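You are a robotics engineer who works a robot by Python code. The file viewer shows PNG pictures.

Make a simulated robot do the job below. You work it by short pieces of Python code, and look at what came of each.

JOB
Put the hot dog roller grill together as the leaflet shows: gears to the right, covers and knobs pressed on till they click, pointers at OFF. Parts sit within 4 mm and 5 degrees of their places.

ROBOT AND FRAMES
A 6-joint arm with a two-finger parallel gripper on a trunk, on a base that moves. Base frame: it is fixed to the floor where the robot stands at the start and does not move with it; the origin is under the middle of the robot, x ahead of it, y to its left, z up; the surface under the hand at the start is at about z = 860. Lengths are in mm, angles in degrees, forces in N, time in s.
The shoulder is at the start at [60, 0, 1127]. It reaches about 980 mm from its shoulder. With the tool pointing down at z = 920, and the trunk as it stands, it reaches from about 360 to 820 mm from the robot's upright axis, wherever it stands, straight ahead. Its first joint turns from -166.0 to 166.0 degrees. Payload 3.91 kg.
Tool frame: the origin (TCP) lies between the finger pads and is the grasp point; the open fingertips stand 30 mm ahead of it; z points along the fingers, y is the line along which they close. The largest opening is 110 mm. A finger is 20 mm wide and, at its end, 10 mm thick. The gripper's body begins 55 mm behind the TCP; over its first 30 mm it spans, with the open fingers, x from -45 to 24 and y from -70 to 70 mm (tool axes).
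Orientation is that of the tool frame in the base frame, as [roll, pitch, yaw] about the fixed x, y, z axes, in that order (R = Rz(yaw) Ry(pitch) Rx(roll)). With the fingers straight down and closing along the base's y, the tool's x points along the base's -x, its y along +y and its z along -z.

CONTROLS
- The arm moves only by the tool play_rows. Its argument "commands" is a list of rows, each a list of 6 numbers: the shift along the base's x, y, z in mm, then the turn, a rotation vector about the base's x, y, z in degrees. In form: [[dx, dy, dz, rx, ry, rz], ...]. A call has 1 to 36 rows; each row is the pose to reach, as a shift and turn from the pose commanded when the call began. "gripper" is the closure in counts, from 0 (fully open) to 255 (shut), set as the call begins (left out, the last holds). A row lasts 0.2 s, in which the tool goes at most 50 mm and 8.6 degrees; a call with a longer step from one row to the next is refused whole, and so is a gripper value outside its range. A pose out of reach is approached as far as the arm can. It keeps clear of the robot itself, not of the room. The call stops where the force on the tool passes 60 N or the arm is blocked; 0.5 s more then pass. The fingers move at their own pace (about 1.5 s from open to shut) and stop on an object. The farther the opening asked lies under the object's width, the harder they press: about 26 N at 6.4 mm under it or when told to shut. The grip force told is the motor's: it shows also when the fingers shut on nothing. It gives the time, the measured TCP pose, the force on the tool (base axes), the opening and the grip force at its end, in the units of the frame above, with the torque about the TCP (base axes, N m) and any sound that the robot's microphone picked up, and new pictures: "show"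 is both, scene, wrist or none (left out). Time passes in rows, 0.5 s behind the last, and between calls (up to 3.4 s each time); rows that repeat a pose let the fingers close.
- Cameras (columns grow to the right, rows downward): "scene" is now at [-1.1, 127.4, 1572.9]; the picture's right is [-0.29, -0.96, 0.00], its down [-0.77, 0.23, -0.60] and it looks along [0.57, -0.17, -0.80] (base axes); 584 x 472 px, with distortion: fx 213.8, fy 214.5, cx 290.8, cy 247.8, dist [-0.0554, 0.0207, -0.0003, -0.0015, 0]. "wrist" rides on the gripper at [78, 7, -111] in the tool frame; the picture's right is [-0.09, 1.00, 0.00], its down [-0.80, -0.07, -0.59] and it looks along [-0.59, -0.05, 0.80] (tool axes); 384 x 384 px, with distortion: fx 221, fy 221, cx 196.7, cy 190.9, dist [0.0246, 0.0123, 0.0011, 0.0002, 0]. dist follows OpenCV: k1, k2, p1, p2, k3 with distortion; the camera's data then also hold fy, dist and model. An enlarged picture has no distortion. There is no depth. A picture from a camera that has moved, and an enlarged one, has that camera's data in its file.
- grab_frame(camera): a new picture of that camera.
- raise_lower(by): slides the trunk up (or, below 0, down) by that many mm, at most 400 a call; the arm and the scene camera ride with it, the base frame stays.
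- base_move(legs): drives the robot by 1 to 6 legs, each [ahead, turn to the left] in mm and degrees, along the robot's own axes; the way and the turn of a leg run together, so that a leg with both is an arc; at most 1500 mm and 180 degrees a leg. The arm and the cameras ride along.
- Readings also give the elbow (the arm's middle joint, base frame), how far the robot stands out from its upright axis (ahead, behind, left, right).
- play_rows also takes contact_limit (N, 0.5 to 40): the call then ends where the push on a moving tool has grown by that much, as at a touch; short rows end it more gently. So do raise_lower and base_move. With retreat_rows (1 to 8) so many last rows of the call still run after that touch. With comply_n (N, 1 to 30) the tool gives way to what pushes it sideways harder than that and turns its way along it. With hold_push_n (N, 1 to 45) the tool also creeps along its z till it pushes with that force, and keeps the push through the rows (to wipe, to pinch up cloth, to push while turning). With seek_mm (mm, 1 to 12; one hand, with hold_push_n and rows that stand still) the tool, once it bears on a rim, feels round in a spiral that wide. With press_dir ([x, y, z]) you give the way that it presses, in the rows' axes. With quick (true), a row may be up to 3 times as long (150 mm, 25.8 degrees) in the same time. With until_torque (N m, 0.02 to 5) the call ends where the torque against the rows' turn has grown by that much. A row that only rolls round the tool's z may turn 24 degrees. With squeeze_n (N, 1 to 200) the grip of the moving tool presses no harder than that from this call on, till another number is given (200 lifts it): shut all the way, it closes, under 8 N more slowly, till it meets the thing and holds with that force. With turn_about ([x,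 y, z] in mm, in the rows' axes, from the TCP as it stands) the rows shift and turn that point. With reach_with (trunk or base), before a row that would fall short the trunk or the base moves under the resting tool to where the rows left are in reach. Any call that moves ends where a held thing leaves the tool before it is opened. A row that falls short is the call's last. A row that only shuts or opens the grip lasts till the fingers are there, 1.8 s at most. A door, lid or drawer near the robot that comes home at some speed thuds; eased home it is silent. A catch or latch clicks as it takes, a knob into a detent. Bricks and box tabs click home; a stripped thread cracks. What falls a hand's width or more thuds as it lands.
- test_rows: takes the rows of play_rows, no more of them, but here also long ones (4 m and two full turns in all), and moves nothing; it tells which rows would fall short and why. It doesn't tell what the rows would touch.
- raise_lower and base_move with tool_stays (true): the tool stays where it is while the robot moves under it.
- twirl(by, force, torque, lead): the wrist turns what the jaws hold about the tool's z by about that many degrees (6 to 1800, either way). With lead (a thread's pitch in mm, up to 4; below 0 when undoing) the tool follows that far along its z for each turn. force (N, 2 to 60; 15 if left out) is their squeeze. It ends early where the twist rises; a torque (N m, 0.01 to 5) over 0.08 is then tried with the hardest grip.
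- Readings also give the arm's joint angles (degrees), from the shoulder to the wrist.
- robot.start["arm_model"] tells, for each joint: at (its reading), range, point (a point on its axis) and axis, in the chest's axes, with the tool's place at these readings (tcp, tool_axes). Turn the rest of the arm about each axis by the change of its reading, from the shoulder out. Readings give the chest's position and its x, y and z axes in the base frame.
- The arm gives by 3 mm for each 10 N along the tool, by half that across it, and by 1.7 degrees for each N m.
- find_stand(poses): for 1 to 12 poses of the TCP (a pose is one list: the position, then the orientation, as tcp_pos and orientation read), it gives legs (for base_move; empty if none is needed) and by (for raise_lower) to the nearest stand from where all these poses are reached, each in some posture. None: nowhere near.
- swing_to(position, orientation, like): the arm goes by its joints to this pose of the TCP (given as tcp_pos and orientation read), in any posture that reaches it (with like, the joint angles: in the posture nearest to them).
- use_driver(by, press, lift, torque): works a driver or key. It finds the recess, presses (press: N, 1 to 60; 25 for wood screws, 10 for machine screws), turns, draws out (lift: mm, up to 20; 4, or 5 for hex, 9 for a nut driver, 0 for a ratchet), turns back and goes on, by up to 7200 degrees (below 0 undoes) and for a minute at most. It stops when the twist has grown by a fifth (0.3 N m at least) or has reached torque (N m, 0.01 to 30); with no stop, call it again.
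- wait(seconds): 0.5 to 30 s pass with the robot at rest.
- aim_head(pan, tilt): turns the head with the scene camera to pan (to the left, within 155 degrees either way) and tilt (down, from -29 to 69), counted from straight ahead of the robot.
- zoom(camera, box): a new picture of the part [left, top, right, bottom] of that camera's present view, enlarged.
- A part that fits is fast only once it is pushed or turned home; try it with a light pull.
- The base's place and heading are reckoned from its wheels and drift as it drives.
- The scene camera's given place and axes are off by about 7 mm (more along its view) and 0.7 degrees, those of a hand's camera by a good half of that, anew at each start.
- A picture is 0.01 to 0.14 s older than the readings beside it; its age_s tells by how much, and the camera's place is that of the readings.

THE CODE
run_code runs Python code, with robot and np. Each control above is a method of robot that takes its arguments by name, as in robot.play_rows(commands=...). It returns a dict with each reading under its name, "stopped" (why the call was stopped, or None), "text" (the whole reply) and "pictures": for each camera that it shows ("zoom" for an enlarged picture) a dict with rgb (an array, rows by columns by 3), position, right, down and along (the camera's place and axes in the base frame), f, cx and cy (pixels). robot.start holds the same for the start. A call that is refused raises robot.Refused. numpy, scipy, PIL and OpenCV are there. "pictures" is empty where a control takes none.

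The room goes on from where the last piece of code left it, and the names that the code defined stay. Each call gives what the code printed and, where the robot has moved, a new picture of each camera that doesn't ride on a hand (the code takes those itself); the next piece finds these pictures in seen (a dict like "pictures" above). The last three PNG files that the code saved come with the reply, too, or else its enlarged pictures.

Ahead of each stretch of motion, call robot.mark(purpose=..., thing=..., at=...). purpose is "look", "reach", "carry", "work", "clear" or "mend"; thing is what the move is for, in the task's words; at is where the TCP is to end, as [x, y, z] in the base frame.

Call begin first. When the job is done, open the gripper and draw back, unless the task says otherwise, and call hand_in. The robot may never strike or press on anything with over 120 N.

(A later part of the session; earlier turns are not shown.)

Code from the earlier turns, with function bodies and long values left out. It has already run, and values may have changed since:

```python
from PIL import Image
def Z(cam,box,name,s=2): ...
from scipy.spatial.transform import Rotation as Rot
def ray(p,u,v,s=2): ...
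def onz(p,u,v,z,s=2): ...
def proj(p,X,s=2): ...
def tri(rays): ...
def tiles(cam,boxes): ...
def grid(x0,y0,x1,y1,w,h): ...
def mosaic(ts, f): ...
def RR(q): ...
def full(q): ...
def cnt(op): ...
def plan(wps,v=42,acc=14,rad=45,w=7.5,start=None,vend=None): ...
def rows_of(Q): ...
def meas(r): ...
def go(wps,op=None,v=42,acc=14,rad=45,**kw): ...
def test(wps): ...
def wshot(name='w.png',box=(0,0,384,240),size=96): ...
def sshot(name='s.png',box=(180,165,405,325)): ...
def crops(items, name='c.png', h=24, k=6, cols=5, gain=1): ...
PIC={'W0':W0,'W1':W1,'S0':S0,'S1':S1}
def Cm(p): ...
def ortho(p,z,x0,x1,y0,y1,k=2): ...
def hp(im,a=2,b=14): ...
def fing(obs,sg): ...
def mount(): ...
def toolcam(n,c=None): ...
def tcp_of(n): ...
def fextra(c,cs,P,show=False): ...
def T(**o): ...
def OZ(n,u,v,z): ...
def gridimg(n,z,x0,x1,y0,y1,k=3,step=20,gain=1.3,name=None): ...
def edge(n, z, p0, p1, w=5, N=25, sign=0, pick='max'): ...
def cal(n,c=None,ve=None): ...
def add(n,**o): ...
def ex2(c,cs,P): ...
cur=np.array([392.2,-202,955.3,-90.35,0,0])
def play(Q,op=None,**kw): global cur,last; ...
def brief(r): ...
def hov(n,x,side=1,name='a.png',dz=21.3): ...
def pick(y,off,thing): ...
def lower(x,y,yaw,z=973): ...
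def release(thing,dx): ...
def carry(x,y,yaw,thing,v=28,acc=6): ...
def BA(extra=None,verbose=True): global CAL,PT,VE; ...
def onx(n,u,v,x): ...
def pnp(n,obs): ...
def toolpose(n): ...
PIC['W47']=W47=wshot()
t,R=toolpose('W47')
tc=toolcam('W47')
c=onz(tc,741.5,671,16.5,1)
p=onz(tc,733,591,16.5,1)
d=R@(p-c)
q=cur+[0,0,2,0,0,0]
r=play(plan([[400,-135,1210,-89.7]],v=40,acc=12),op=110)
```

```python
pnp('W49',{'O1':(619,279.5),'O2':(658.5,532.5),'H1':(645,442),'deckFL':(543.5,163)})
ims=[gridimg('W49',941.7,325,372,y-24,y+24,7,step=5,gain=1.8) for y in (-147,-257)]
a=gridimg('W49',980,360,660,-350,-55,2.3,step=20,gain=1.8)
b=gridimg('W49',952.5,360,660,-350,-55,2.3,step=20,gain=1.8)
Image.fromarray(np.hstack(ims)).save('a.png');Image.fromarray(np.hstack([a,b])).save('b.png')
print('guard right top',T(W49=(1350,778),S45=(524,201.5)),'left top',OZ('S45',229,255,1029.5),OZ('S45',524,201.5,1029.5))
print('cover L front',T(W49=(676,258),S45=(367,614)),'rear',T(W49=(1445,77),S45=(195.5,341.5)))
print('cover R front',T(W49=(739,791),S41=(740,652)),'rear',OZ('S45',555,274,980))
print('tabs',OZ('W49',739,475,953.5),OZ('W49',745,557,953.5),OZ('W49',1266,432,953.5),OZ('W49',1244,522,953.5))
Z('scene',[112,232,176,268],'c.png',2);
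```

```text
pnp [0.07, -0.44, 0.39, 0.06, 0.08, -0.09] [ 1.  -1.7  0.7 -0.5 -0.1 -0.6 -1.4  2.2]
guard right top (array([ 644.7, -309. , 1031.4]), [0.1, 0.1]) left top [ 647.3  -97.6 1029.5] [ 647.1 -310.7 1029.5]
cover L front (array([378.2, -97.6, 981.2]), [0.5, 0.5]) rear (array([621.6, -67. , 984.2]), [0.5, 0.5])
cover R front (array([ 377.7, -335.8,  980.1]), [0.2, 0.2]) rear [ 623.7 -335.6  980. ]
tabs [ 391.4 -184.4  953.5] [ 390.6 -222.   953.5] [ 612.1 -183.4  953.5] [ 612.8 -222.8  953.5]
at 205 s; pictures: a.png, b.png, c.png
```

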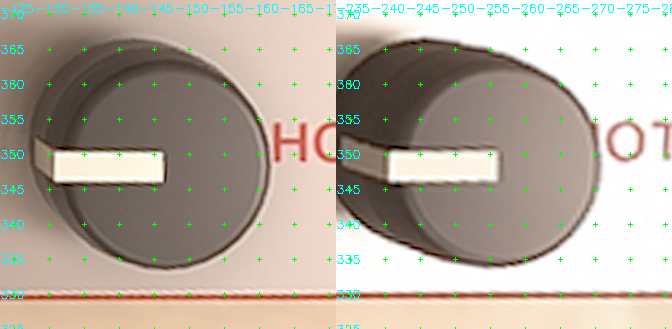

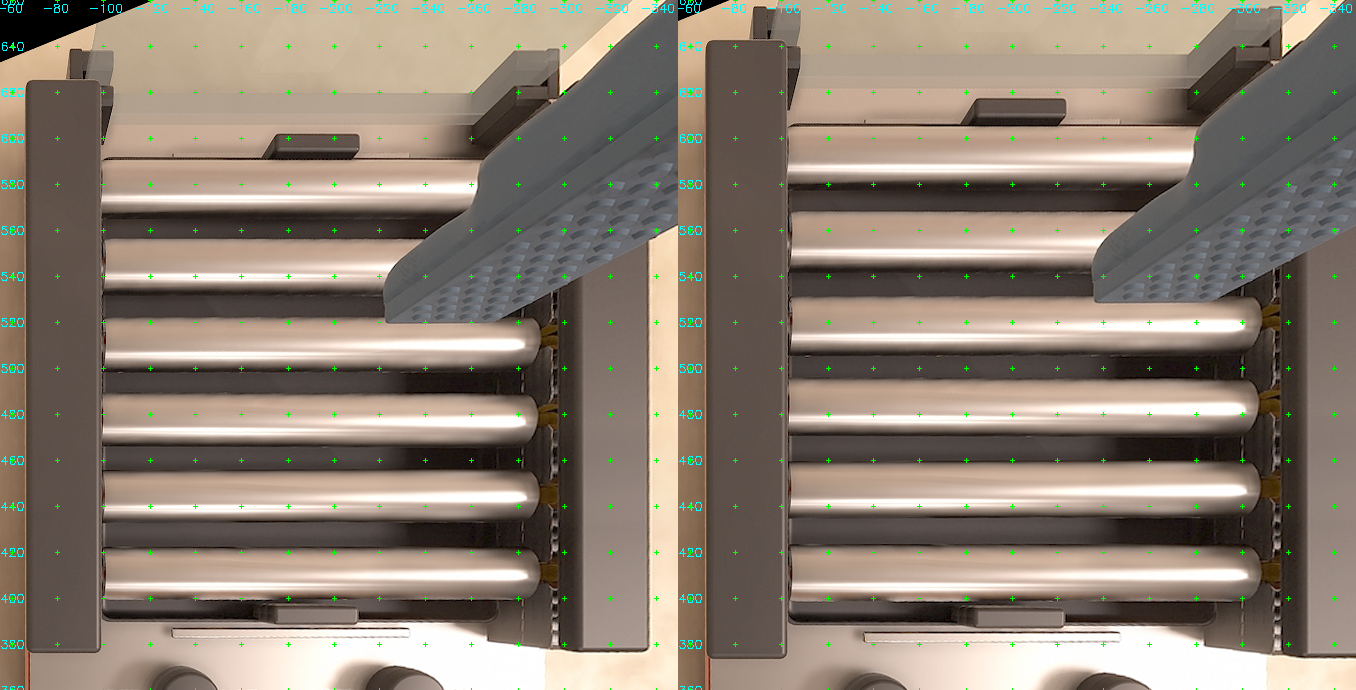

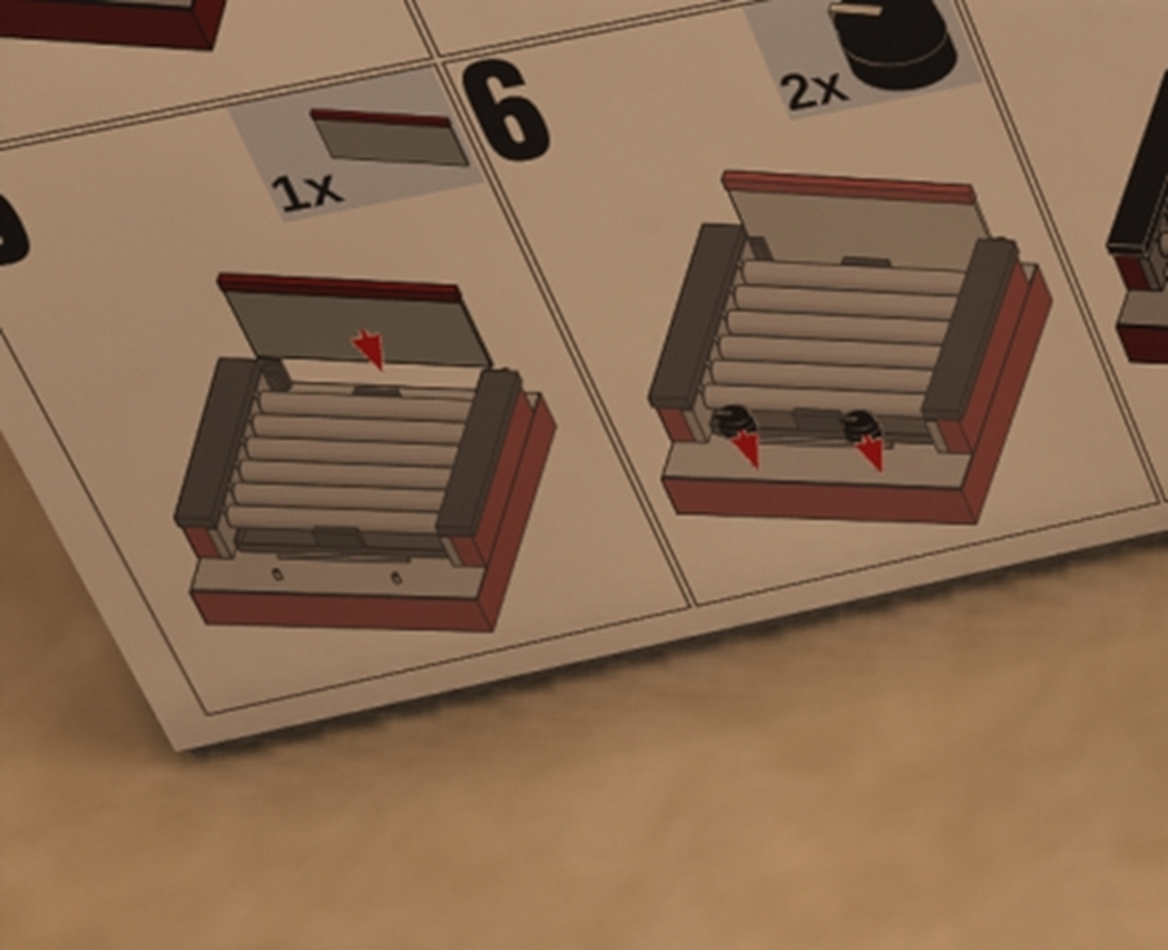

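Request:
hand_in()

```text
Handed in.
```

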